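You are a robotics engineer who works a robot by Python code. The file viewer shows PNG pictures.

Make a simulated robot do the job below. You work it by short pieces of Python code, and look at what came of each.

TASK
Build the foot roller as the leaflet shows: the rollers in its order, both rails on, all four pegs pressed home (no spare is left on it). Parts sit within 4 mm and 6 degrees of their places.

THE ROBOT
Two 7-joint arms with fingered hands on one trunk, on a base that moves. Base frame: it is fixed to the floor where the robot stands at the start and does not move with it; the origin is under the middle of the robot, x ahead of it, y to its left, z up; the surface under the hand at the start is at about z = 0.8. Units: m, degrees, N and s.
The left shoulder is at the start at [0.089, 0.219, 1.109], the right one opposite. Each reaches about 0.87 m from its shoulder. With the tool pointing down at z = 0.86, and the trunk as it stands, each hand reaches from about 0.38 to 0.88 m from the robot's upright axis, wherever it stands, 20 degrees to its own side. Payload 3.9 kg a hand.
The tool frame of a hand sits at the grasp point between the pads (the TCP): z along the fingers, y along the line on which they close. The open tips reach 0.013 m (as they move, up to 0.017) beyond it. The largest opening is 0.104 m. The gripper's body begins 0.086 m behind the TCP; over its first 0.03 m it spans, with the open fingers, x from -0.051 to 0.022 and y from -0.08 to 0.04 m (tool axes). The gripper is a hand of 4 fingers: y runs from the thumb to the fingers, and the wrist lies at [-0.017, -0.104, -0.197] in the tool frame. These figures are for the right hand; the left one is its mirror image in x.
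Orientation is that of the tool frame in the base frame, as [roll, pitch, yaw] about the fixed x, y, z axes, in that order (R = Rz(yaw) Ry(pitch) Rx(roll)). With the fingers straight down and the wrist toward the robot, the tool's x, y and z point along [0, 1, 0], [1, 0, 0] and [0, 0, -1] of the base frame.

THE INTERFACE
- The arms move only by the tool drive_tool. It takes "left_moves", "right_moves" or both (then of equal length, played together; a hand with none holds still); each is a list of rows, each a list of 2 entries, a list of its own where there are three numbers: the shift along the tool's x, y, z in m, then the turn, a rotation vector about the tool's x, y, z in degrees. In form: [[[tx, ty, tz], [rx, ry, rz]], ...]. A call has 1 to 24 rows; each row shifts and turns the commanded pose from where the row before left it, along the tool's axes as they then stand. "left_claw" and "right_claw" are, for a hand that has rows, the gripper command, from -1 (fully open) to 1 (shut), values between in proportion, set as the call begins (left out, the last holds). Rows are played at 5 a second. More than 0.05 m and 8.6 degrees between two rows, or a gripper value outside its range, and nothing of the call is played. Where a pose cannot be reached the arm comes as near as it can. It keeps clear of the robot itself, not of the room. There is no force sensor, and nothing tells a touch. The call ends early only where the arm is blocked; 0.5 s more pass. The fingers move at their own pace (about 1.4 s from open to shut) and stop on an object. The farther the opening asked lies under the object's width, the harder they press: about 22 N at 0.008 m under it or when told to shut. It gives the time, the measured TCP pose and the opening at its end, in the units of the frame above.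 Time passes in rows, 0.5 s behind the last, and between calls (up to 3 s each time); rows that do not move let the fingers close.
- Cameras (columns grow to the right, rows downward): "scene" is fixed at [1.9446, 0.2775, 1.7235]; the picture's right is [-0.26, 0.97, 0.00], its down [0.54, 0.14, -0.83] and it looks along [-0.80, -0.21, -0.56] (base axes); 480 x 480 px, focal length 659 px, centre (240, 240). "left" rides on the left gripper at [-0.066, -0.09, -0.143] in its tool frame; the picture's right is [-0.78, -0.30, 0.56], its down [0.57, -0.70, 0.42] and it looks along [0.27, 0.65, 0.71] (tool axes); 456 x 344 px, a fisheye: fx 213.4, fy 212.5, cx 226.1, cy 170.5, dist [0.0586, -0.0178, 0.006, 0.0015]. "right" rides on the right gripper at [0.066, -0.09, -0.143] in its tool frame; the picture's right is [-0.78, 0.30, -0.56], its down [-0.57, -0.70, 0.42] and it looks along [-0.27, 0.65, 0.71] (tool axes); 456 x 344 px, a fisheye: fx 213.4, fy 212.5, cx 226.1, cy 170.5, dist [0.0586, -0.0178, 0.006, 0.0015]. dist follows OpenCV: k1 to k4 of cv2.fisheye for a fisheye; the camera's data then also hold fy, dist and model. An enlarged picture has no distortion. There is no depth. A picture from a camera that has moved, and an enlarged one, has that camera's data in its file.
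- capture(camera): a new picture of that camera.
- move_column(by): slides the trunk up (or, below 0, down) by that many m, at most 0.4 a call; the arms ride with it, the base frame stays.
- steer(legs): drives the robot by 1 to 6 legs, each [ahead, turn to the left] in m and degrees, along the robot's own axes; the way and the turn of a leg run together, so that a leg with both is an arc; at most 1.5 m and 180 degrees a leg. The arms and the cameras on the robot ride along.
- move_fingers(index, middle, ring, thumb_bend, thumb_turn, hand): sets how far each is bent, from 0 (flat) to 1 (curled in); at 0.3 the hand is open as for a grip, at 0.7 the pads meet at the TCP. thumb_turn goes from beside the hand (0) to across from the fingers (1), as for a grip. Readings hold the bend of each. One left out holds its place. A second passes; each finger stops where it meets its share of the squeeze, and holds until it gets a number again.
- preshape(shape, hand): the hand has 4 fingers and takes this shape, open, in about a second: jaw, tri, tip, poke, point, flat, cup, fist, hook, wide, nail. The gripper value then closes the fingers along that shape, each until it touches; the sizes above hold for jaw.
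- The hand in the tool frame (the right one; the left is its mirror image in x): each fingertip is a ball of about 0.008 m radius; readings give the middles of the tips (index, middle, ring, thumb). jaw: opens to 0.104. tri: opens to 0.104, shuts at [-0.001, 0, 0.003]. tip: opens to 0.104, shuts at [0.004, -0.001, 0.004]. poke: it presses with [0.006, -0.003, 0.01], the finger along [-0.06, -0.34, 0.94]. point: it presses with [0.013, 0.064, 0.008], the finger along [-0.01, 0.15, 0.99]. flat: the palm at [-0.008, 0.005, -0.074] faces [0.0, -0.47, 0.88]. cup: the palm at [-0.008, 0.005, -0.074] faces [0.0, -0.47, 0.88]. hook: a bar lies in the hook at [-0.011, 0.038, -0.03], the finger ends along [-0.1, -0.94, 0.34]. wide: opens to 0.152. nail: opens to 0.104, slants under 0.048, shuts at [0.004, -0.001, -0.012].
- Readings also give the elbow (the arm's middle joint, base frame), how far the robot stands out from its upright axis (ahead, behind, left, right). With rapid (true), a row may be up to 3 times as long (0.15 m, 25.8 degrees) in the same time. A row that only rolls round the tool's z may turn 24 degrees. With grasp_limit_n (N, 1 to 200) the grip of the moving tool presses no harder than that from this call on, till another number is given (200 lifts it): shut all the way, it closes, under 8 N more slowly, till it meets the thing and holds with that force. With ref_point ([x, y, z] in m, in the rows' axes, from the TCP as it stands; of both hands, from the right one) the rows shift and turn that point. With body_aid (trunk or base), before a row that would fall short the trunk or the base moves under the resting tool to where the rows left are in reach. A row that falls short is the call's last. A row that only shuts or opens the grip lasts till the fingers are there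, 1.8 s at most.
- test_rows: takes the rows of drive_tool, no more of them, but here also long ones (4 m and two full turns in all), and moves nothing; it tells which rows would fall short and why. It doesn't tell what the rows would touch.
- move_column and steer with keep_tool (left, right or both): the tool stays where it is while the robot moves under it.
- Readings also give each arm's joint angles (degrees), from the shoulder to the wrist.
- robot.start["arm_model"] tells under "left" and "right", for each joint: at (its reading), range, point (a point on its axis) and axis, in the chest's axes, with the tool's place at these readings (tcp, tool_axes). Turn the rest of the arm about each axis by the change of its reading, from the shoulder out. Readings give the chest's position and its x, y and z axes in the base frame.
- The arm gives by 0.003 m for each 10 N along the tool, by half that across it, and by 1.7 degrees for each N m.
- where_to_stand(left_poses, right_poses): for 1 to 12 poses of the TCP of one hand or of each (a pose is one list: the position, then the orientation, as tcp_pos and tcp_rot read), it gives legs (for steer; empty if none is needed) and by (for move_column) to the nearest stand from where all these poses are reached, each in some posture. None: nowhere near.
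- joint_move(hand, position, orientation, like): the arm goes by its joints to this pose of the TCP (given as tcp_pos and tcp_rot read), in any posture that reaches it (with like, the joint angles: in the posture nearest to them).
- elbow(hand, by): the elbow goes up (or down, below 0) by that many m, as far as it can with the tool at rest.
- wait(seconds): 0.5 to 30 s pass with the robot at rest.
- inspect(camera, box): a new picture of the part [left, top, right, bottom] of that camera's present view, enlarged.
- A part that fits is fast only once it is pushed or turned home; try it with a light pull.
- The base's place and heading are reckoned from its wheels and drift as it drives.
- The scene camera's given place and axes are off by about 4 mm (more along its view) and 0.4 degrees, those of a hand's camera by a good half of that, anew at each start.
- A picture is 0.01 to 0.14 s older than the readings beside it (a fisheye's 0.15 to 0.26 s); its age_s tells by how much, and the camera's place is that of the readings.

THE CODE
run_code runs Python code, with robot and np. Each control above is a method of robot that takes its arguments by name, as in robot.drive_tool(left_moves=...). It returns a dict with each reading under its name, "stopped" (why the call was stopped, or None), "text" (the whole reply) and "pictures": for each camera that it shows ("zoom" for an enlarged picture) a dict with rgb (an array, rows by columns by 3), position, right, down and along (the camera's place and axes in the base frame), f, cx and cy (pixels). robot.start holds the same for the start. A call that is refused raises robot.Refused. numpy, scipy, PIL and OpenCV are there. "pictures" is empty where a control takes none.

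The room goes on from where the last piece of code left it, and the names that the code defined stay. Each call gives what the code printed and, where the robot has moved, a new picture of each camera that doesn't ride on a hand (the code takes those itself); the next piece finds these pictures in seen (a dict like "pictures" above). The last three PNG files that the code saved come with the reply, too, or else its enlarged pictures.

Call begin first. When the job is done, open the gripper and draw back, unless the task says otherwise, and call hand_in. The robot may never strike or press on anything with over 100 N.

Request:
begin()

```text
The code runs in /workdir/runs/start0.
time: 0.0
left_tcp_pos: [0.5482, 0.12, 1.1241]
left_tcp_rot: [-180.0, 0.0, 90.0]
left_finger_gap: 0.1037
left_shape: jaw
left_bend: [0.3, 0.3, 0.3, 0.3, 0.98]
left_fingertips: [[-0.0122, 0.0589, 0.0031], [0.0114, 0.0596, 0.0047], [0.0347, 0.0597, -0.0007], [0.0004, -0.06, 0.0007]]
left_joint angles: [67.4, 46.8, -26.1, 118.0, 58.2, -115.2, 60.2]
left_elbow: [0.3374, 0.368, 1.0776]
right_tcp_pos: [0.4864, -0.3391, 1.1174]
right_tcp_rot: [180.0, 0.0, 90.0]
right_finger_gap: 0.1038
right_shape: jaw
right_bend: [0.3, 0.3, 0.3, 0.3, 0.98]
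right_fingertips: [[0.012, 0.0589, 0.0029], [-0.0113, 0.0592, 0.0038], [-0.0344, 0.0592, 0.0004], [0.0001, -0.0603, 0.0016]]
right_joint angles: [41.4, 125.2, -18.3, 126.3, 109.7, -61.0, 36.4]
right_elbow: [0.0515, -0.4631, 1.2602]
trunk travel left (down, up): [-0.55, 0.39]
robot x, y, heading: [0.0011, 0.0012, 0.3]
stands out: [0.626, 0.235, 0.443, 0.544]
chest position: [0.0009, -0.0009, 1.0976]
chest axes: [[1.0, 0.0, -0.0002], [0.0, 1.0, 0.0001], [0.0002, -0.0001, 1.0]]
at 0 s; pictures: scene
```

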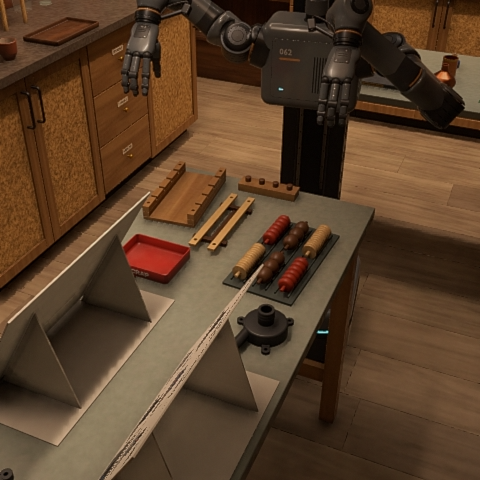

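```python
from PIL import Image
import numpy as np
def save(p,name,scale=1):
    im=Image.fromarray(np.asarray(p['rgb']).astype(np.uint8))
    if scale!=1: im=im.resize((int(im.width*scale),int(im.height*scale)),Image.LANCZOS)
    im.save(name)
r=robot.inspect(camera='scene',box=[120,140,360,380]); save(r['pictures']['zoom'],'a.png')
print({k:v for k,v in r['pictures']['zoom'].items() if k!='rgb'}, r['pictures']['zoom']['rgb'].shape)
r=robot.capture(camera='left'); save(r['pictures']['left'],'l.png',2)
print({k:v for k,v in r['pictures']['left'].items() if k!='rgb'})
r=robot.capture(camera='right'); save(r['pictures']['right'],'r.png',2)
print(robot.start.keys()); print(robot.start['arm_model'])
```

```text
{'position': array([1.9446, 0.2775, 1.7235]), 'right': array([-0.2554,  0.9668,  0.    ]), 'down': array([ 0.5447,  0.1439, -0.8262]), 'along': array([-0.7988, -0.211 , -0.5634]), 'f': 1318.8, 'cx': 240.0, 'cy': 200.0, 'age_s': 0.042} (480, 480, 3)
{'position': array([0.4587, 0.0542, 1.2666]), 'right': array([-0.2963, -0.7761, -0.5567]), 'down': array([-0.702 ,  0.5723, -0.424 ]), 'along': array([ 0.6476,  0.2653, -0.7143]), 'f': 213.4, 'cx': 226.1, 'cy': 170.5, 'fy': 212.5, 'dist': array([ 0.0586, -0.0178,  0.006 ,  0.0015]), 'model': 'fisheye', 'age_s': 0.212}
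dict_keys(['stopped', 'text', 'time', 'left_tcp_pos', 'left_tcp_rot', 'left_finger_gap', 'left_shape', 'left_bend', 'left_fingertips', 'left_joint angles', 'left_elbow', 'right_tcp_pos', 'right_tcp_rot', 'right_finger_gap', 'right_shape', 'right_bend', 'right_fingertips', 'right_joint angles', 'right_elbow', 'trunk travel left (down, up)', 'robot x, y, heading', 'stands out', 'chest position', 'chest axes', 'pictures', 'arm_model'])
{'left': {'at': [67.45, 46.78, -26.12, 118.05, 58.17, -115.17, 60.22], 'range': [[-66.0, 170.0], [-23.0, 147.0], [-147.0, 147.0], [2.0, 144.0], [-164.0, 164.0], [-115.0, 115.0], [-172.0, 172.0]], 'point': [[0.0698, 0.1536, 0.0001], [0.0888, 0.2194, 0.0122], [0.1585, 0.2688, -0.0028], [0.3373, 0.3668, -0.0199], [0.3773, 0.2879, 0.0505], [0.4439, 0.1365, 0.2241], [0.477, 0.1365, 0.1802]], 'axis': [[0.0, -0.9554, -0.2955], [0.3834, -0.2729, 0.8824], [-0.8031, -0.5702, 0.1726], [0.2407, -0.5755, -0.7816], [-0.1034, 0.7855, -0.6102], [-0.693, -0.497, -0.5223], [-0.6018, -0.0001, 0.7987]], 'slides': [False, False, False, False, False, False, False], 'tcp': [0.5484, 0.1197, 0.0276], 'tool_axes': [[-0.0003, 1.0, -0.0001], [1.0, 0.0003, 0.0], [0.0, -0.0001, -1.0]]}, 'right': {'at': [41.39, 125.23, -18.26, 126.28, 109.74, -61.04, 36.37], 'range': [[-66.0, 170.0], [-23.0, 147.0], [-147.0, 147.0], [2.0, 144.0], [-164.0, 164.0], [-115.0, 115.0], [-172.0, 172.0]], 'point': [[0.0698, -0.1535, 0.0001], [0.0834, -0.2215, 0.005], [0.0656, -0.2943, 0.0486], [0.0513, -0.4635, 0.1628], [0.1556, -0.4266, 0.1862], [0.3827, -0.3561, 0.2168], [0.4158, -0.3561, 0.1729]], 'axis': [[0.0, -0.9553, 0.2956], [-0.7502, -0.1954, -0.6317], [-0.2048, -0.8397, 0.503], [-0.362, 0.5424, 0.7581], [0.8543, 0.5184, 0.037], [0.4733, -0.8054, 0.3568], [0.6016, -0.0003, -0.7988]], 'slides':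 [False, False, False, False, False, False, False], 'tcp': [0.4871, -0.3393, 0.0202], 'tool_axes': [[0.0005, 1.0, 0.0], [1.0, -0.0005, -0.0002], [-0.0002, 0.0, -1.0]]}}
at 0 s; pictures: a.png, l.png, r.png
```

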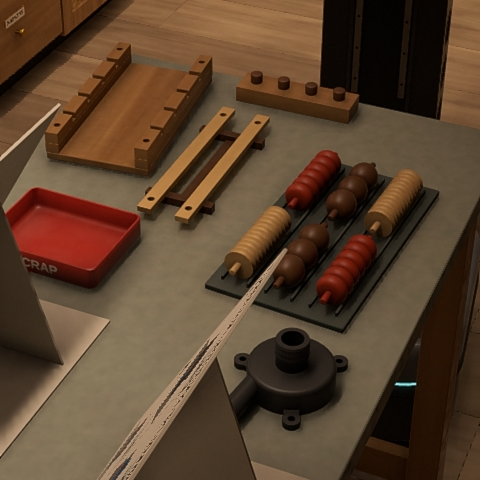

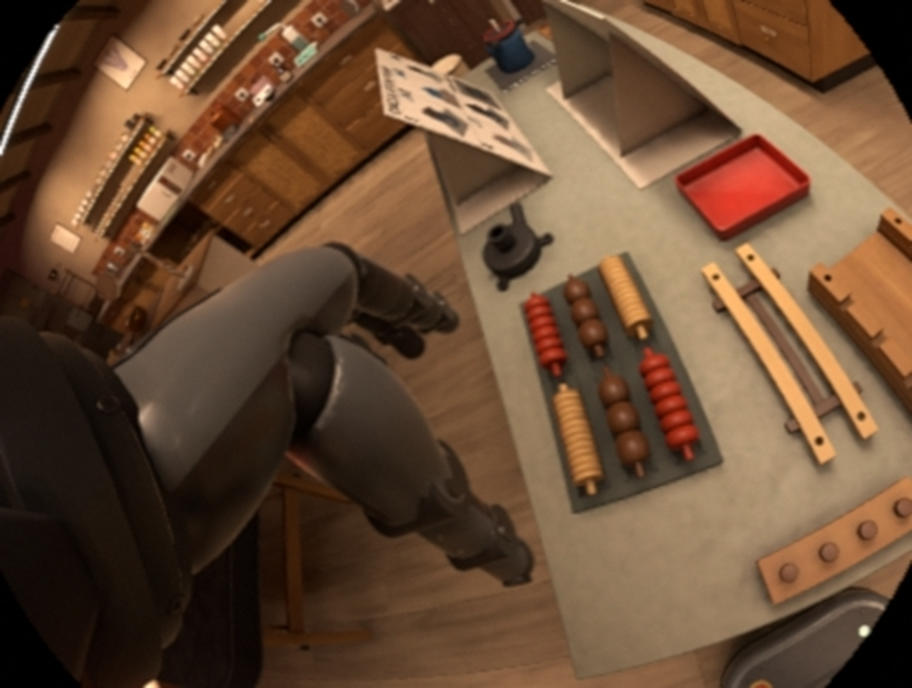

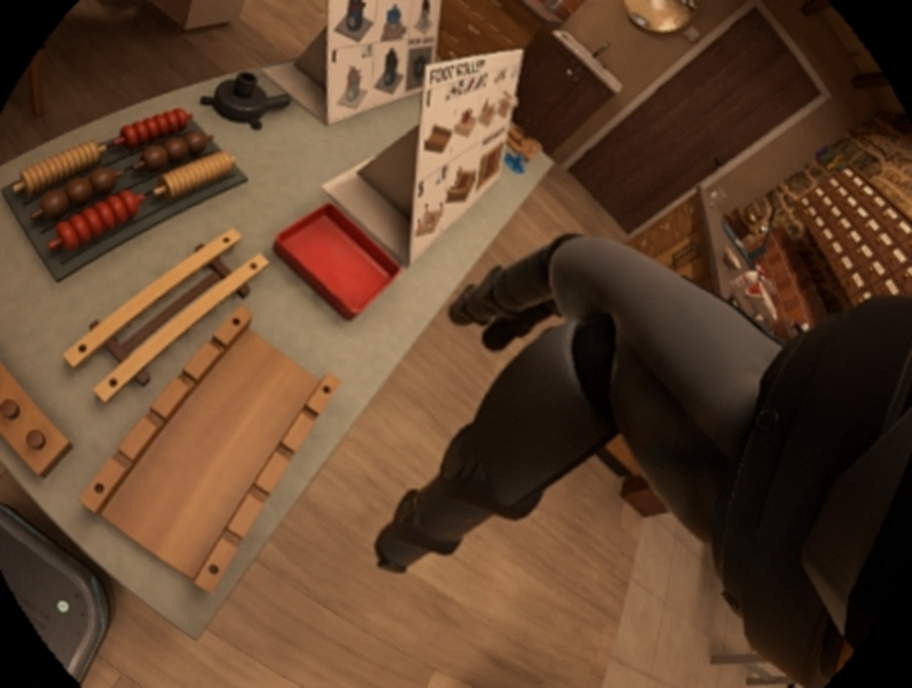

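```python
r=robot.inspect(camera='right',box=[180,15,290,135]); save(r['pictures']['zoom'],'a.png',2)
print({k:v for k,v in r['pictures']['zoom'].items() if k!='rgb'}, r['pictures']['zoom']['rgb'].shape)
r=robot.inspect(camera='right',box=[20,140,190,310]); save(r['pictures']['zoom'],'b.png',2)
r=robot.inspect(camera='scene',box=[135,150,255,270]); save(r['pictures']['zoom'],'c.png',2)
```

```text
{'position': array([ 0.3967, -0.2727,  1.2606]), 'right': array([ 0.2962, -0.7765,  0.5562]), 'down': array([-0.7018, -0.5719, -0.4247]), 'along': array([ 0.6479, -0.2646, -0.7143]), 'f': 629.0, 'cx': 194.7, 'cy': 561.8, 'age_s': 0.237} (456, 456, 3)
at 0 s; pictures: a.png, b.png, c.png
```

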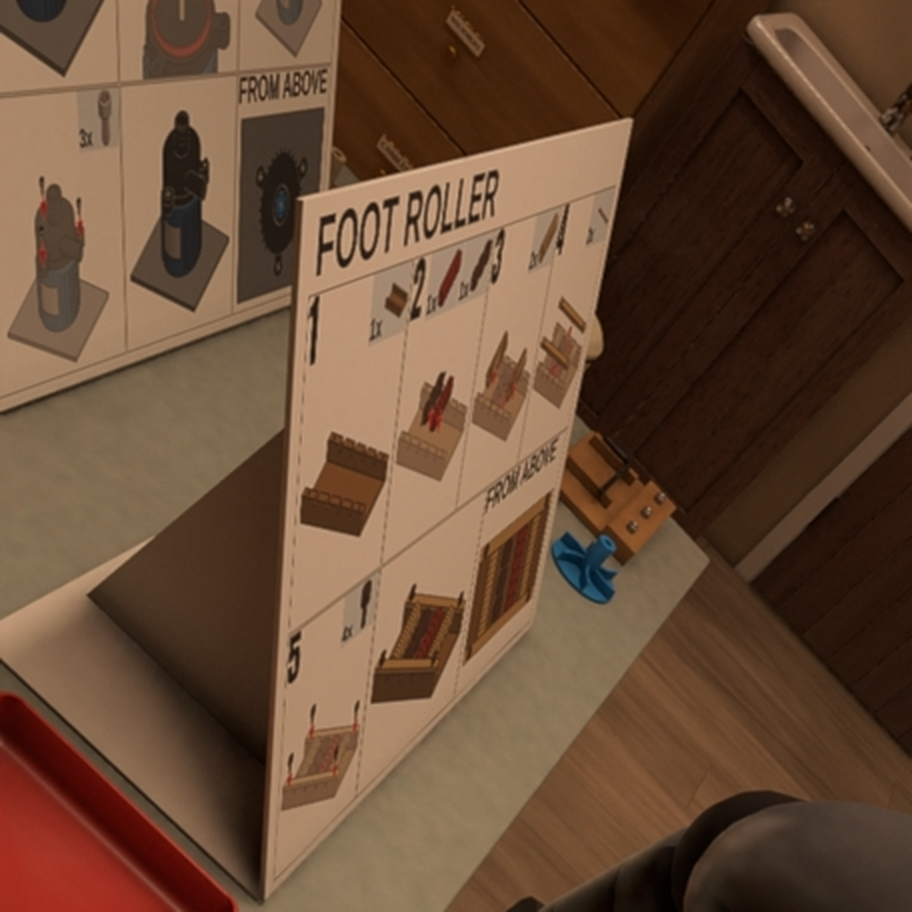

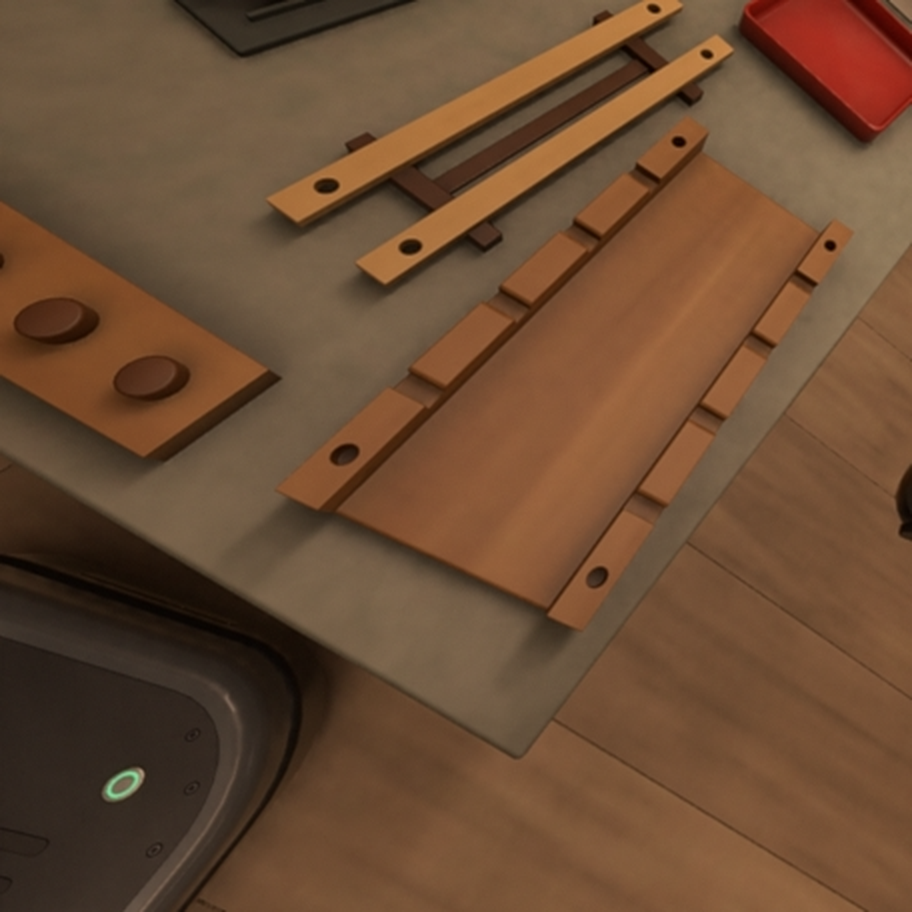

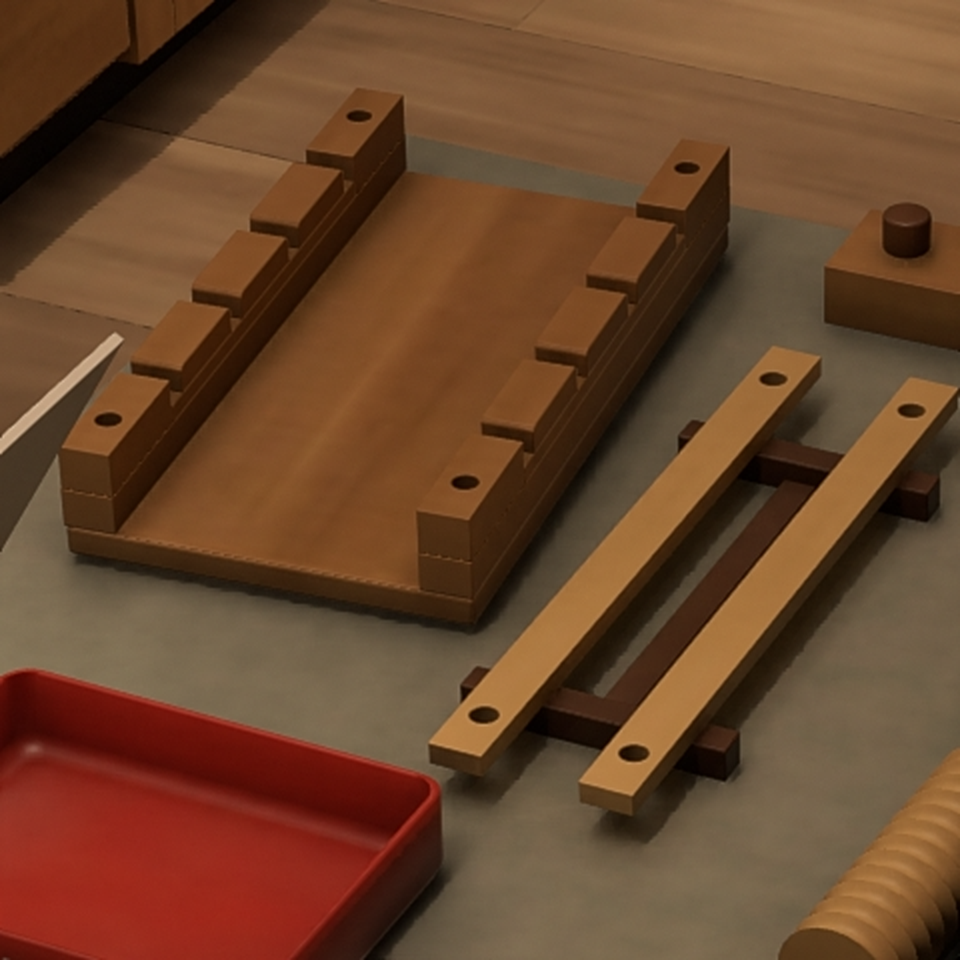

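```python
import cv2
from scipy.spatial.transform import Rotation as Rot
np.set_printoptions(precision=4,suppress=True,linewidth=160)
S={'last':robot.start}
def upd(r):
    if 'left_tcp_pos' in r: S['last']=r
    return r
def rpy2R(a): return Rot.from_euler('xyz',a,degrees=True).as_matrix()
def R2rpy(R): return Rot.from_matrix(R).as_euler('xyz',degrees=True)
def pose(h,r=None):
    r=r or S['last']; return np.array(r[h+'_tcp_pos'],float), rpy2R(r[h+'_tcp_rot'])
def Rz(a): return Rot.from_euler('z',a,degrees=True).as_matrix()
def Ry(a): return Rot.from_euler('y',a,degrees=True).as_matrix()
def Rx(a): return Rot.from_euler('x',a,degrees=True).as_matrix()
RD=rpy2R([180,0,90])
def camM(p): return np.stack([p['right'],p['down'],p['along']],1).astype(float)
def ray(p,u,v):
    fy=p.get('fy',p['f'])
    if p.get('model')=='fisheye':
        x=(u-p['cx'])/p['f']; y=(v-p['cy'])/fy; td=np.hypot(x,y); th=td; k=p['dist']
        for _ in range(20): th=td/(1+k[0]*th**2+k[1]*th**4+k[2]*th**6+k[3]*th**8)
        d=np.array([x/td*np.sin(th),y/td*np.sin(th),np.cos(th)])
    else:
        d=np.array([(u-p['cx'])/p['f'],(v-p['cy'])/fy,1.0])
    d=camM(p)@d
    return np.array(p['position'],float), d/np.linalg.norm(d)
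def proj(p,X):
    X=np.atleast_2d(X); c=(X-np.array(p['position']))@camM(p); fy=p.get('fy',p['f'])
    if p.get('model')=='fisheye':
        r=np.hypot(c[:,0],c[:,1]); th=np.arctan2(r,c[:,2]); k=p['dist']
        td=th*(1+k[0]*th**2+k[1]*th**4+k[2]*th**6+k[3]*th**8)
        return np.stack([p['cx']+p['f']*td*c[:,0]/r,p['cy']+fy*td*c[:,1]/r],1)
    return np.stack([p['cx']+p['f']*c[:,0]/c[:,2],p['cy']+fy*c[:,1]/c[:,2]],1)
def onz(p,u,v,z):
    o,d=ray(p,u,v); return o+d*(z-o[2])/d[2]
def tri(obs):
    A=np.zeros((3,3));b=np.zeros(3);L=[]
    for p,u,v in obs:
        o,d=ray(p,u,v);M=np.eye(3)-np.outer(d,d);A+=M;b+=M@o;L.append((o,M))
    X=np.linalg.solve(A,b)
    return X,[round(float(np.linalg.norm(M@(X-o))),4) for o,M in L]
def zoom(cam,box):
    return robot.inspect(camera=cam,box=[int(b) for b in box])['pictures']['zoom']
def cap(cam): return robot.capture(camera=cam)['pictures'][cam]
pS=zoom('scene',[135,150,255,270]); pR=zoom('right',[20,140,190,310])
h=lambda a:(a/2-0.25)
for nm,s,rr in [('frame hole near-left',(687,168),(344,454)),('near-right',(358,116),(597,577)),('far-left',(464,482),(679,142)),('far-right',(107,419),(830,245)),
   ('railA near',(772,379),(410,247)),('railA far',(484,714),(707,54)),('railB near',(911,410),(326,186)),('railB far',(633,752),(653,9)),('peg1',(906,213),(144,377))]:
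    print(nm,*tri([(pS,h(s[0]),h(s[1])),(pR,h(rr[0]),h(rr[1]))]))
p0=robot.start['pictures']['scene']
for nm,u,v in [('leaflet base corner',174,299),('leaflet base far',58,446),('table corner L',375,208),('tray',339,235),('tray',293,305),('tray',222,282)]:
    print(nm,onz(p0,u,v,0.8))
pl=zoom('right',[180,15,290,135])
print(tri([(p0,150,192),(pl,150,99)]), onz(pl,133,448,0.8), onz(pl,264,316,0.8))
```

```text
frame hole near-left [ 0.3989 -0.1864  0.8544] [0.0008, 0.0008]
near-right [ 0.3943 -0.3061  0.8563] [0.0008, 0.0008]
far-left [ 0.6101 -0.1967  0.8518] [0.0006, 0.0006]
far-right [ 0.6054 -0.3166  0.8532] [0.002, 0.002]
railA near [ 0.4869 -0.1317  0.8285] [0.0005, 0.0005]
railA far [ 0.6975 -0.1627  0.8271] [0.0006, 0.0006]
railB near [ 0.4939 -0.0826  0.8279] [0.001, 0.001]
railB far [ 0.7041 -0.1138  0.8262] [0.0006, 0.0006]
peg1 [ 0.3964 -0.1095  0.8458] [0.0014, 0.0014]
leaflet base corner [ 0.8948 -0.1498  0.8   ]
leaflet base far [ 1.3172 -0.2091  0.8   ]
table corner L [0.396  0.2421 0.8   ]
tray [0.5501 0.1665 0.8   ]
tray [0.8481 0.1069 0.8   ]
tray [ 0.8096 -0.0646  0.8   ]
(array([ 0.8976, -0.1815,  1.0677]), [0.0014, 0.0014]) [ 0.8931 -0.3292  0.8   ] [ 1.2996 -0.3925  0.8   ]
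at 0 s; pictures: 008_zoom.png, 009_zoom.png, 010_zoom.png
```

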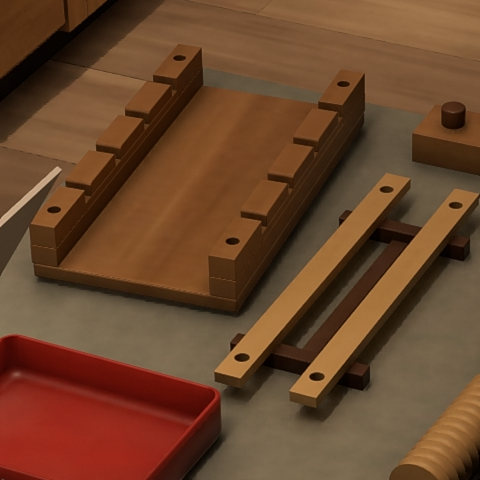

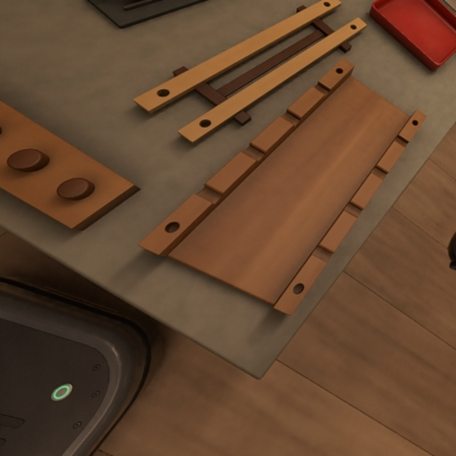

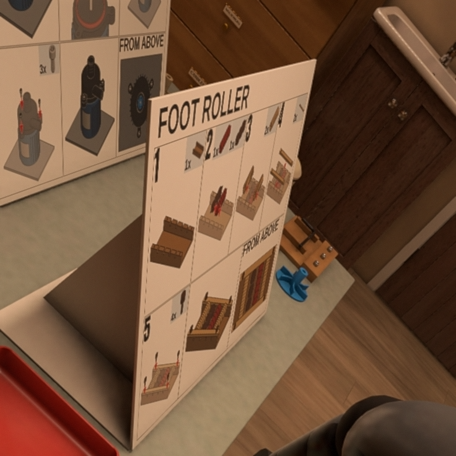

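```python
CMD={h_:pose(h_,robot.start) for h_ in ('left','right')}
def mkrows(p0,R0,wps,step=0.04,astep=7.5):
    rows=[];p,R=p0.copy(),R0.copy()
    for p1,R1 in wps:
        p1=np.array(p1,float); R1=R if R1 is None else R1
        rv=Rot.from_matrix(R.T@R1).as_rotvec(degrees=True)
        n=max(1,int(np.ceil(max(np.linalg.norm(p1-p)/step,np.linalg.norm(rv)/astep)-1e-9)))
        dp=(p1-p)/n; dR=Rot.from_rotvec(rv/n,degrees=True).as_matrix()
        for i in range(n):
            rows.append([(R.T@dp).tolist(),(rv/n).tolist()]); R=R@dR; p=p+dp
    return rows,p,R
def st(h,r=None):
    r=r or S['last']
    print(h,'t',r['time'],'pos',r[h+'_tcp_pos'],'rot',r[h+'_tcp_rot'],'gap',r[h+'_finger_gap'],'| J',r[h+'_joint angles'],'elb',r[h+'_elbow'],'stop:',r['stopped'])
def sync(h): CMD[h]=pose(h)
def go(h,wps,step=0.04,astep=7.5,claw=None,quiet=False,**kw):
    if isinstance(wps,tuple): wps=[wps]
    rows,p,R=mkrows(*CMD[h],wps,step,astep)
    for i in range(0,len(rows),24):
        a={h+'_moves':rows[i:i+24]}
        if claw is not None: a[h+'_claw']=claw
        r=upd(robot.drive_tool(**a,**kw))
        if r['stopped']:
            print('STOPPED',r['text']); sync(h); return r
    CMD[h]=(p,R)
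    pm,Rm=pose(h)
    if not quiet:
        st(h); print('   err mm',(pm-p)*1000,'deg',Rot.from_matrix(Rm@R.T).as_rotvec(degrees=True))
    return r
def test(h,wps,start=None):
    if isinstance(wps,tuple): wps=[wps]
    rows,p,R=mkrows(*CMD[h],wps,1.0,90)
    r=robot.test_rows(**{h+'_moves':rows}); print(r['text']); return r
test('right',([0.70,-0.60,1.13],Rz(45)@RD))
```

```text
right hand would fall short: row 1 (row 1: the arm is stretched; short by 0.09 m and 11.0 degrees; no clear posture reaches the last pose from here; it does with the base 0.2 m ahead and 0.0 to the left and the trunk moved by 0.15; with body_aid the robot looks for a place from which the rows are in reach)
right fingertips at the last pose, as now bent (base frame): [[0.734, -0.55, 1.127], [0.751, -0.566, 1.126], [0.767, -0.583, 1.13], [0.658, -0.643, 1.129]]
at 0 s; pictures: scene
```

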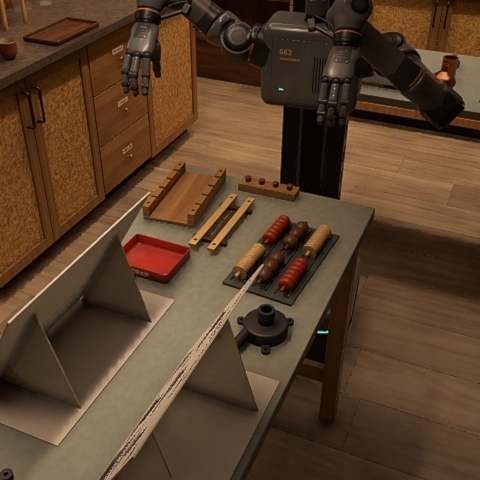

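```python
for p_,R_ in [([0.62,-0.55,1.08],Rz(30)@RD),([0.75,-0.55,1.12],Rz(35)@Ry(-25)@RD),([0.78,-0.52,1.12],Rz(40)@Ry(-35)@RD),([0.70,-0.58,1.10],Rz(40)@Ry(-30)@RD)]:
    test('right',(p_,R_))
```

```text
every row is in reach
right fingertips at the last pose, as now bent (base frame): [[0.666, -0.51, 1.077], [0.678, -0.53, 1.076], [0.689, -0.551, 1.08], [0.569, -0.58, 1.079]]
right hand would fall short: row 1 (row 1: the arm is stretched; short by 0.053 m and 7.0 degrees; no clear posture reaches the last pose from here; it does with the base 0.2 m ahead and 0.0 to the left; with body_aid the robot looks for a place from which the rows are in reach)
right fingertips at the last pose, as now bent (base frame): [[0.789, -0.509, 1.142], [0.803, -0.527, 1.141], [0.815, -0.548, 1.145], [0.707, -0.581, 1.094]]
right hand would fall short: row 1 (row 1: the arm is stretched; short by 0.057 m and 9.0 degrees; no clear posture reaches the last pose from here; it does with the base 0.2 m ahead and 0.0 to the left; with body_aid the robot looks for a place from which the rows are in reach)
right fingertips at the last pose, as now bent (base frame): [[0.811, -0.479, 1.151], [0.827, -0.496, 1.151], [0.84, -0.516, 1.154], [0.744, -0.552, 1.085]]
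right hand would fall short: row 1 (row 1: the arm is stretched; short by 0.042 m and 6.0 degrees; no clear posture reaches the last pose from here; it does with the base 0.2 m ahead and 0.0 to the left; it does with the tool turned by [-20.0, -17.0, -15.0] degrees about the base axes; with body_aid the robot looks for a place from which the rows are in reach)
right fingertips at the last pose, as now bent (base frame): [[0.733, -0.537, 1.127], [0.749, -0.554, 1.126], [0.762, -0.574, 1.129], [0.661, -0.613, 1.069]]
at 0 s; pictures: scene
```

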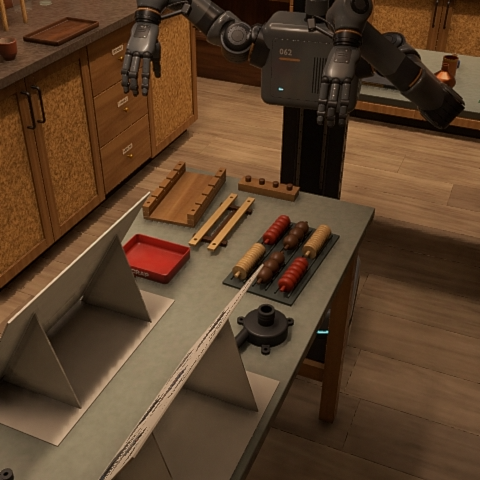

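```python
go('right',([0.62,-0.55,1.08],Rz(30)@RD))
p=cap('right'); save(p,'r.png',2)
def zoomat(cam,pts,pad=6,p=None):
    p=p or cap(cam); uv=proj(p,np.array(pts)); lo=uv.min(0)-pad; hi=uv.max(0)+pad
    c=(lo+hi)/2; s=max(hi-lo)/2
    H,W=p['rgb'].shape[:2]
    box=[max(0,c[0]-s),max(0,c[1]-s),min(W,c[0]+s),min(H,c[1]+s)]
    return zoom(cam,np.round(box))
LF=[[0.893,-0.329,0.8],[1.3,-0.39,0.8],[0.8976,-0.1815,1.0677],[1.31,-0.24,1.0677]]
pz=zoomat('right',LF,p=p); save(pz,'a.png',2)
```

```text
right t 2.5 pos [0.6216, -0.5514, 1.0776] rot [-179.8, 0.0, 119.8] gap 0.1036 | J [67.8, 75.2, -27.6, 50.7, 93.6, -90.2, -37.4] elb [0.2525, -0.4581, 1.1431] stop: None
   err mm [ 1.6 -1.4 -2.4] deg [-0.0997  0.1734 -0.2   ]
at 3 s; pictures: scene, r.png, a.png
```

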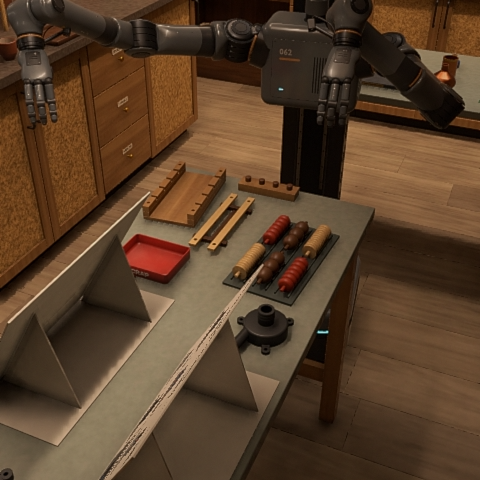

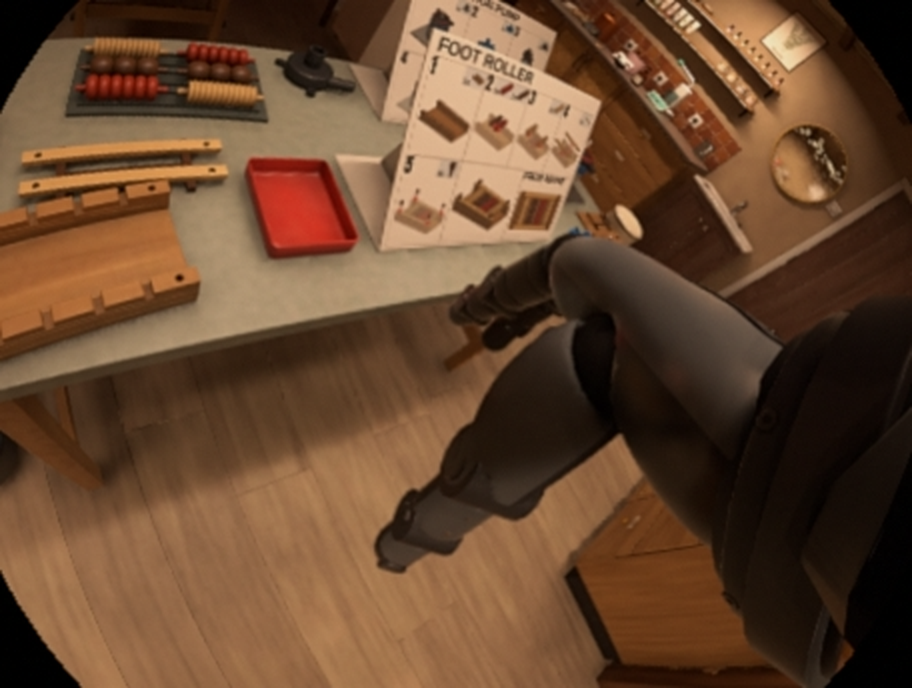

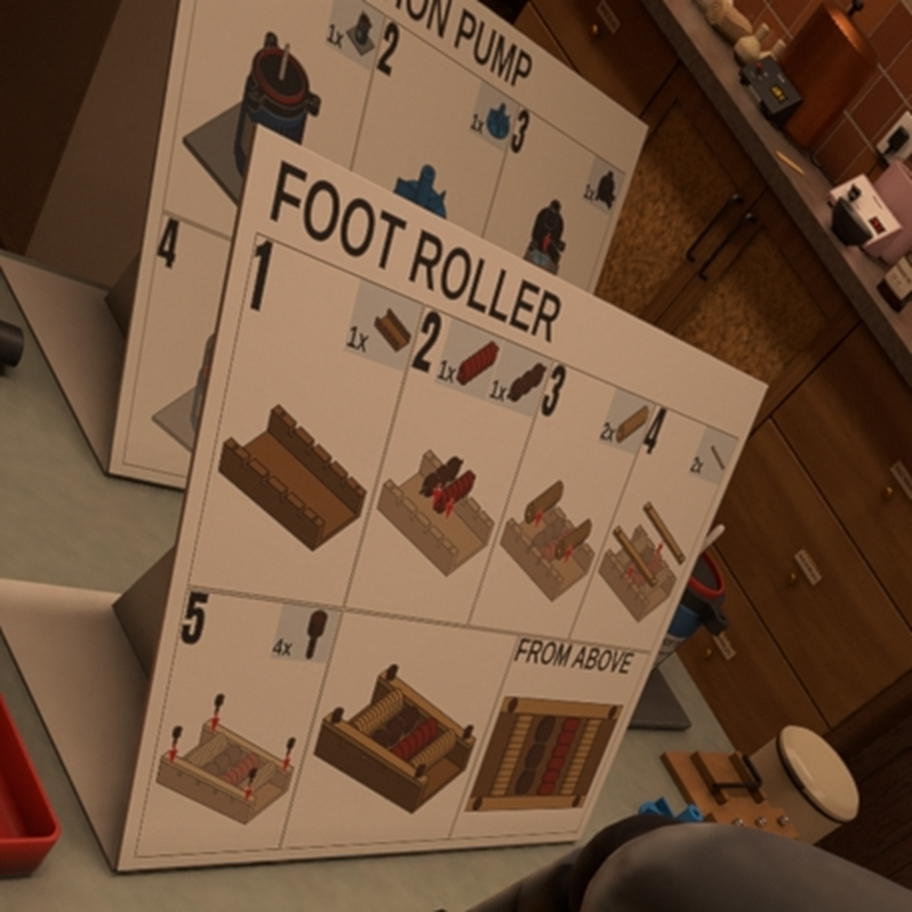

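```python
def sub(pz,p,uvs,pad=2):
    pts=[ray(pz,u/2,v/2)[0]+ray(pz,u/2,v/2)[1] for u,v in uvs]
    return zoomat('right',pts,pad=pad,p=p)
save(sub(pz,p,[(320,660),(630,650),(320,830),(600,830)]),'a.png',2)
save(sub(pz,p,[(400,330),(740,430),(370,600),(670,640)]),'b.png',2)
save(sub(pz,p,[(180,590),(340,600),(150,840),(300,840)]),'c.png',2)
```

```text
at 3 s; pictures: a.png, b.png, c.png
```

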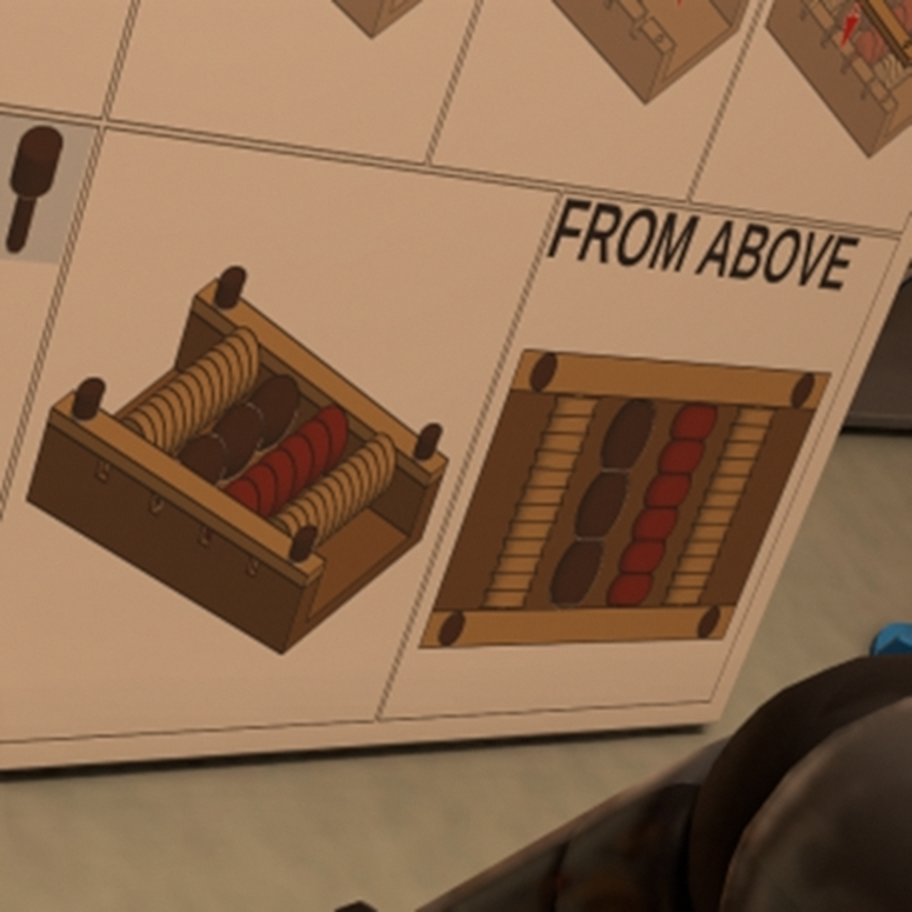

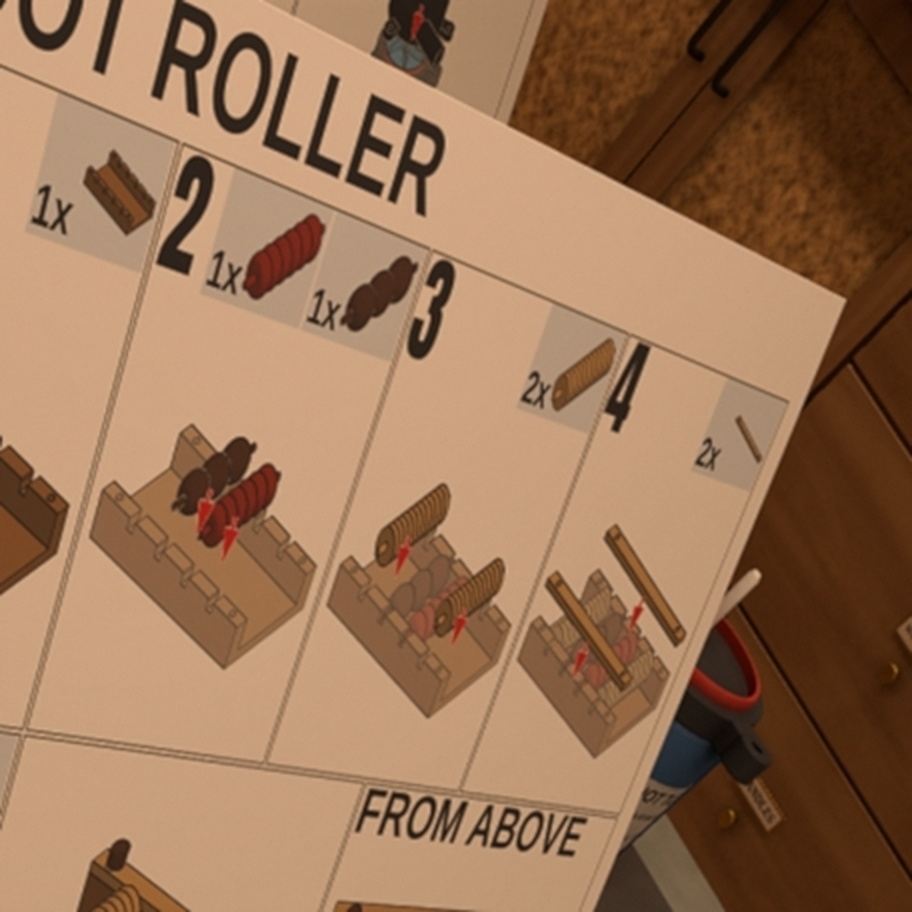

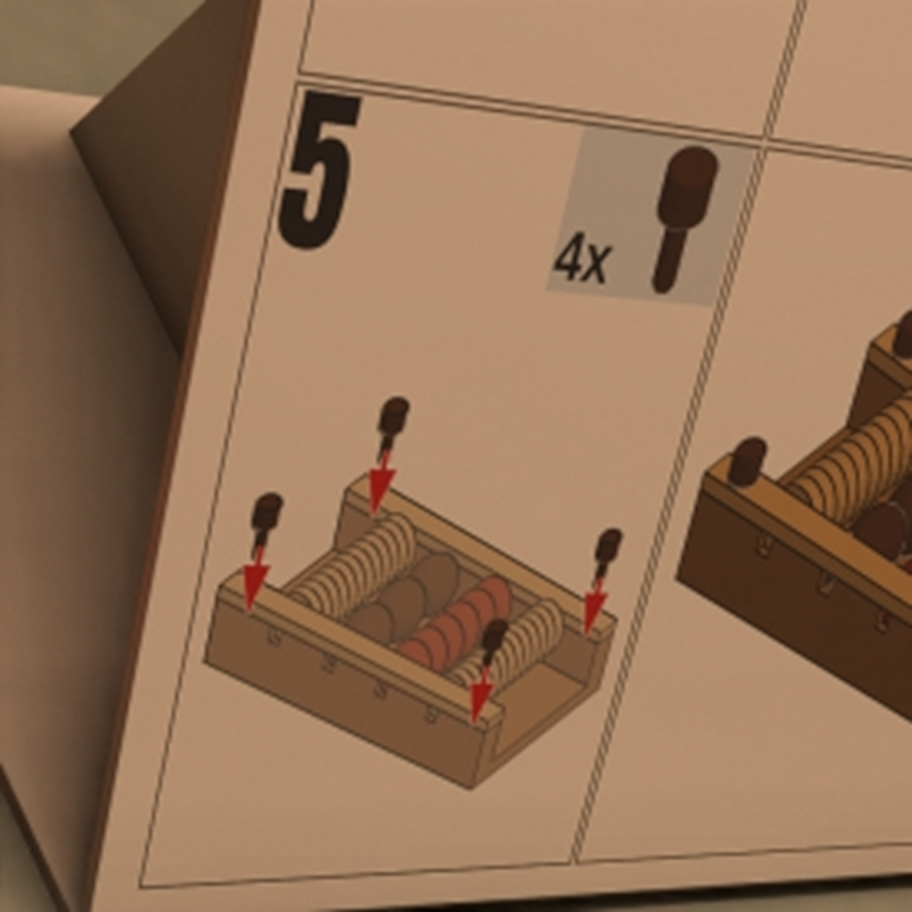

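```python
pL=cap('left')
pz=zoomat('left',[[0.55,0.166,0.8],[0.848,0.107,0.8],[0.81,-0.065,0.8],[0.52,0.0,0.8]],p=pL,pad=3); save(pz,'a.png',2); pLr=pz
pz=zoom('scene',[218,200,342,324]); save(pz,'b.png',2); pSr=pz
pz=zoom('scene',[230,150,310,230]); save(pz,'c.png',2); pSp=pz
```

```text
at 3 s; pictures: a.png, b.png, c.png
```

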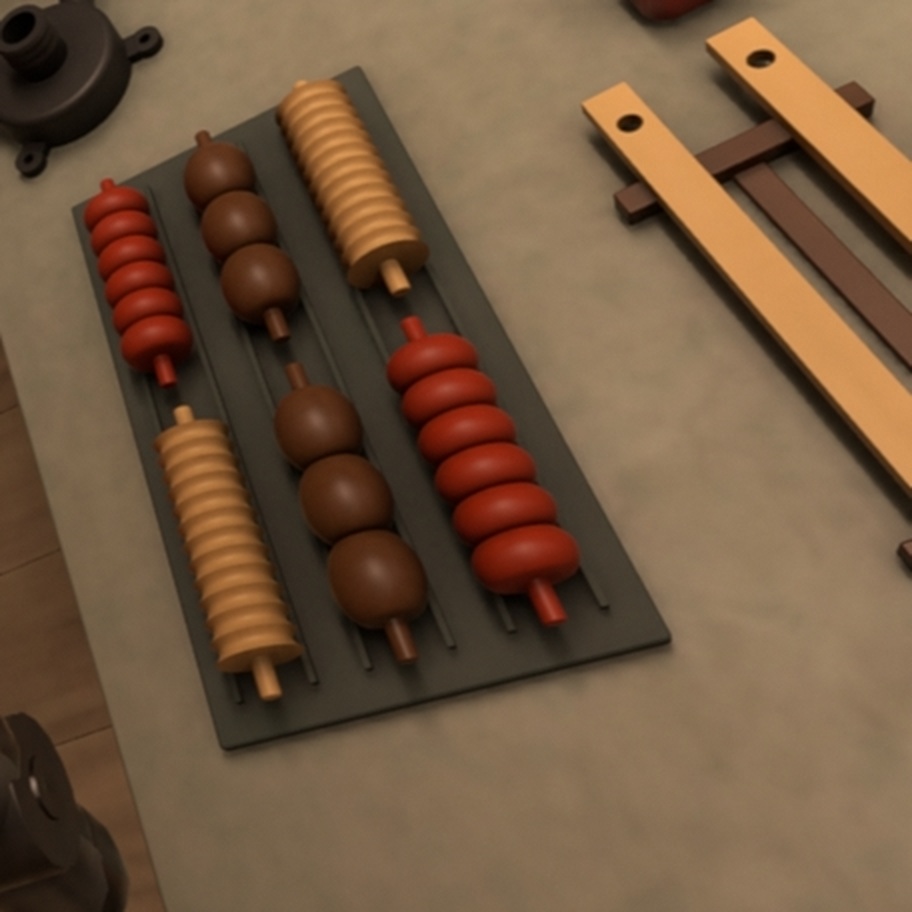

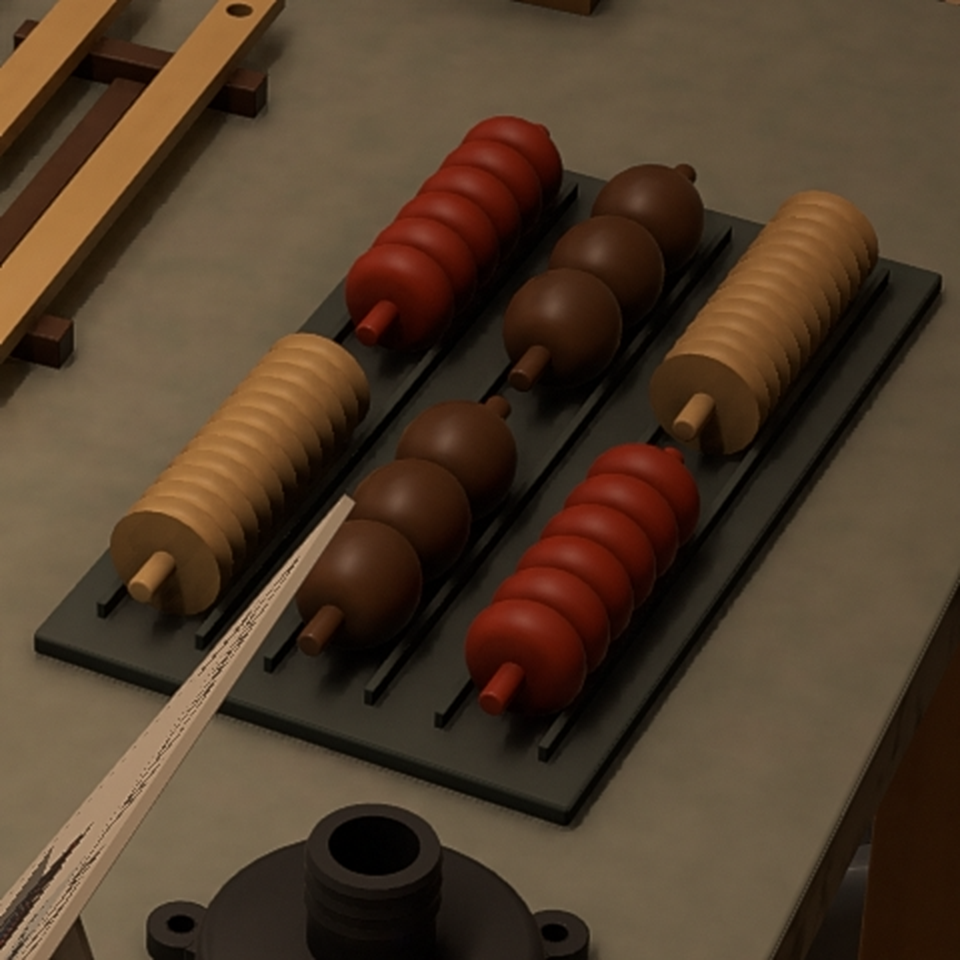

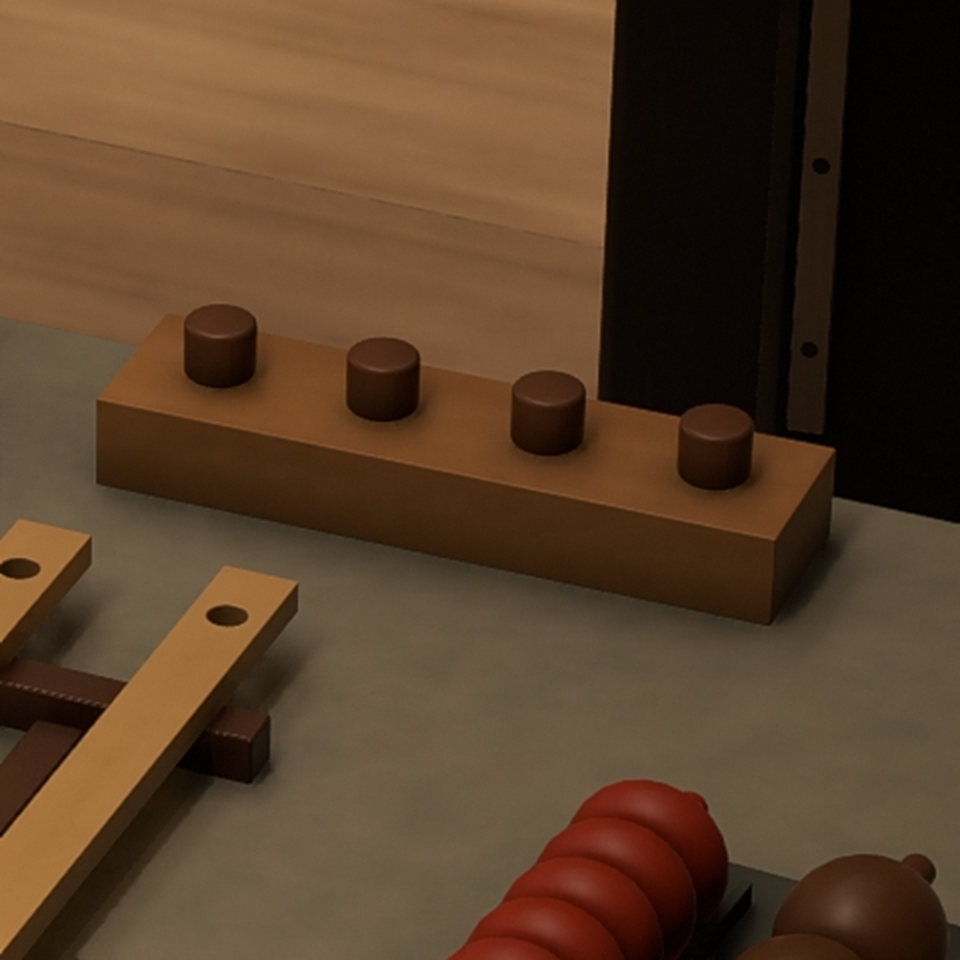

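```python
P={'F_nl':[0.3989,-0.1864,0.8535],'F_nr':[0.3943,-0.3061,0.8535],'F_fl':[0.6101,-0.1967,0.8535],'F_fr':[0.6054,-0.3166,0.8535],
   'A_n':[0.4869,-0.1317,0.8275],'A_f':[0.6975,-0.1627,0.8275],'B_n':[0.4939,-0.0826,0.8275],'B_f':[0.7041,-0.1138,0.8275]}
P={k:np.array(v) for k,v in P.items()}
def zpt(cam,X,p,half=38):
    u,v=proj(p,X)[0]; H,W=p['rgb'].shape[:2]
    l=int(np.clip(round(u-half),0,W-2*half)); t=int(np.clip(round(v-half),0,H-2*half))
    return zoom(cam,[l,t,l+2*half,t+2*half])
def findhole(pz,X,rad=0.004,thr=0.6):
    u,v=proj(pz,X)[0]
    a=np.linspace(0,2*np.pi,24); ring=proj(pz,X+rad*np.stack([np.cos(a),np.sin(a),0*a],1))
    rp=np.max(np.linalg.norm(ring-[u,v],axis=1)); area=cv2.contourArea(ring.astype(np.float32))
    g=cv2.GaussianBlur(pz['rgb'][...,0].astype(np.float32),(0,0),0.8)
    w=int(rp*3+10); x0,y0=int(max(0,u-w)),int(max(0,v-w)); c=g[y0:int(v+w),x0:int(u+w)]
    if c.size<100: return None
    K=4; cu=cv2.resize(c,None,fx=K,fy=K,interpolation=cv2.INTER_CUBIC)
    best=None
    for t in np.arange(30,200,4):
        m=(cu<t).astype(np.uint8); cs,_=cv2.findContours(m,cv2.RETR_LIST,cv2.CHAIN_APPROX_NONE)
        for k in cs:
            A=cv2.contourArea(k)/K/K
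            if not(0.5*area<A<1.8*area) or len(k)<20: continue
            e=cv2.fitEllipse(k); Ae=np.pi*e[1][0]*e[1][1]/4/K/K
            if abs(Ae/A-1)>0.03: continue
            cx=(e[0][0]+0.5)/K-0.5+x0; cy=(e[0][1]+0.5)/K-0.5+y0
            if np.hypot(cx-u,cy-v)>rp*2+5: continue
            gx=cv2.Sobel(cu,cv2.CV_32F,1,0); gy=cv2.Sobel(cu,cv2.CV_32F,0,1)
            gm=np.hypot(gx,gy)[k[:,0,1],k[:,0,0]]; sc=np.percentile(gm,20)+gm.mean()
            if best is None or sc>best[0]: best=(sc,cx,cy,np.sqrt(A/area)*rad,(e[1][0]/K,e[1][1]/K),e[2])
    return best
OBS=[]
def montage(tiles,name,n=4,s=228):
    rows=(len(tiles)+n-1)//n; M=np.zeros((rows*s,n*s,3),np.uint8)
    for i,t in enumerate(tiles): M[i//n*s:(i//n+1)*s,i%n*s:(i%n+1)*s]=cv2.resize(t,(s,s),interpolation=cv2.INTER_CUBIC)
    Image.fromarray(M).save(name)
def survey(cam,keys,name='m.png',rec=True,rad=0.004):
    p=cap(cam); tiles=[]; out={}; tp=pose(cam)
    for k in keys:
        u,v=proj(p,P[k])[0]
        if not(8<u<448 and 8<v<336): continue
        pz=zpt(cam,P[k],p); b=findhole(pz,P[k],rad); im=np.ascontiguousarray(pz['rgb']).copy()
        uu,vv=proj(pz,P[k])[0]
        if b:
            cv2.ellipse(im,((b[1],b[2]),b[4],b[5]),(0,255,0),1)
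            meta={kk:x for kk,x in pz.items() if kk!='rgb'}
            if rec: OBS.append((cam,k,meta,b[1],b[2],len(VIEWS)))
            out[k]=(meta,b[1],b[2]); print(k,'rad %.4f'%b[3],'onz',onz(pz,b[1],b[2],P[k][2]))
        else: print(k,'none')
        x0=int(np.clip(uu-57,0,im.shape[1]-114));y0=int(np.clip(vv-57,0,im.shape[0]-114))
        t=im[y0:y0+114,x0:x0+114].copy(); cv2.putText(t,k,(2,12),0,0.4,(255,255,255)); tiles.append(t)
    VIEWS.append((cam,tp)); 
    if tiles: montage(tiles,name)
    return p,out
VIEWS=[]
go('right',([0.50,-0.33,1.0],RD))
upd(robot.wait(seconds=0.5)); st('right')
p,o=survey('right',list(P)); save(p,'r.png',2)
```

```text
right t 5.0 pos [0.5006, -0.3324, 0.9991] rot [-179.8, -0.1, 90.1] gap 0.1036 | J [25.0, 125.9, -21.9, 134.8, 91.3, -42.8, 48.7] elb [0.0679, -0.4597, 1.2649] stop: None
   err mm [ 0.6 -2.4 -0.9] deg [0.0998 0.2001 0.1002]
right t 5.5 pos [0.5008, -0.3325, 0.999] rot [-179.7, -0.1, 90.1] gap 0.1036 | J [24.9, 125.7, -21.8, 134.7, 91.3, -42.9, 48.6] elb [0.0709, -0.4607, 1.267] stop: None
F_nl rad 0.0044 onz [ 0.4006 -0.1883  0.8535]
F_nr rad 0.0044 onz [ 0.3954 -0.3055  0.8535]
F_fl rad 0.0044 onz [ 0.6078 -0.1973  0.8535]
F_fr rad 0.0043 onz [ 0.603  -0.3145  0.8535]
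A_n rad 0.0045 onz [ 0.4879 -0.1335  0.8275]
A_f rad 0.0045 onz [ 0.6952 -0.1635  0.8275]
B_n rad 0.0045 onz [ 0.4948 -0.0857  0.8275]
B_f rad 0.0045 onz [ 0.702  -0.1158  0.8275]
at 6 s; pictures: scene, m.png, r.png
```

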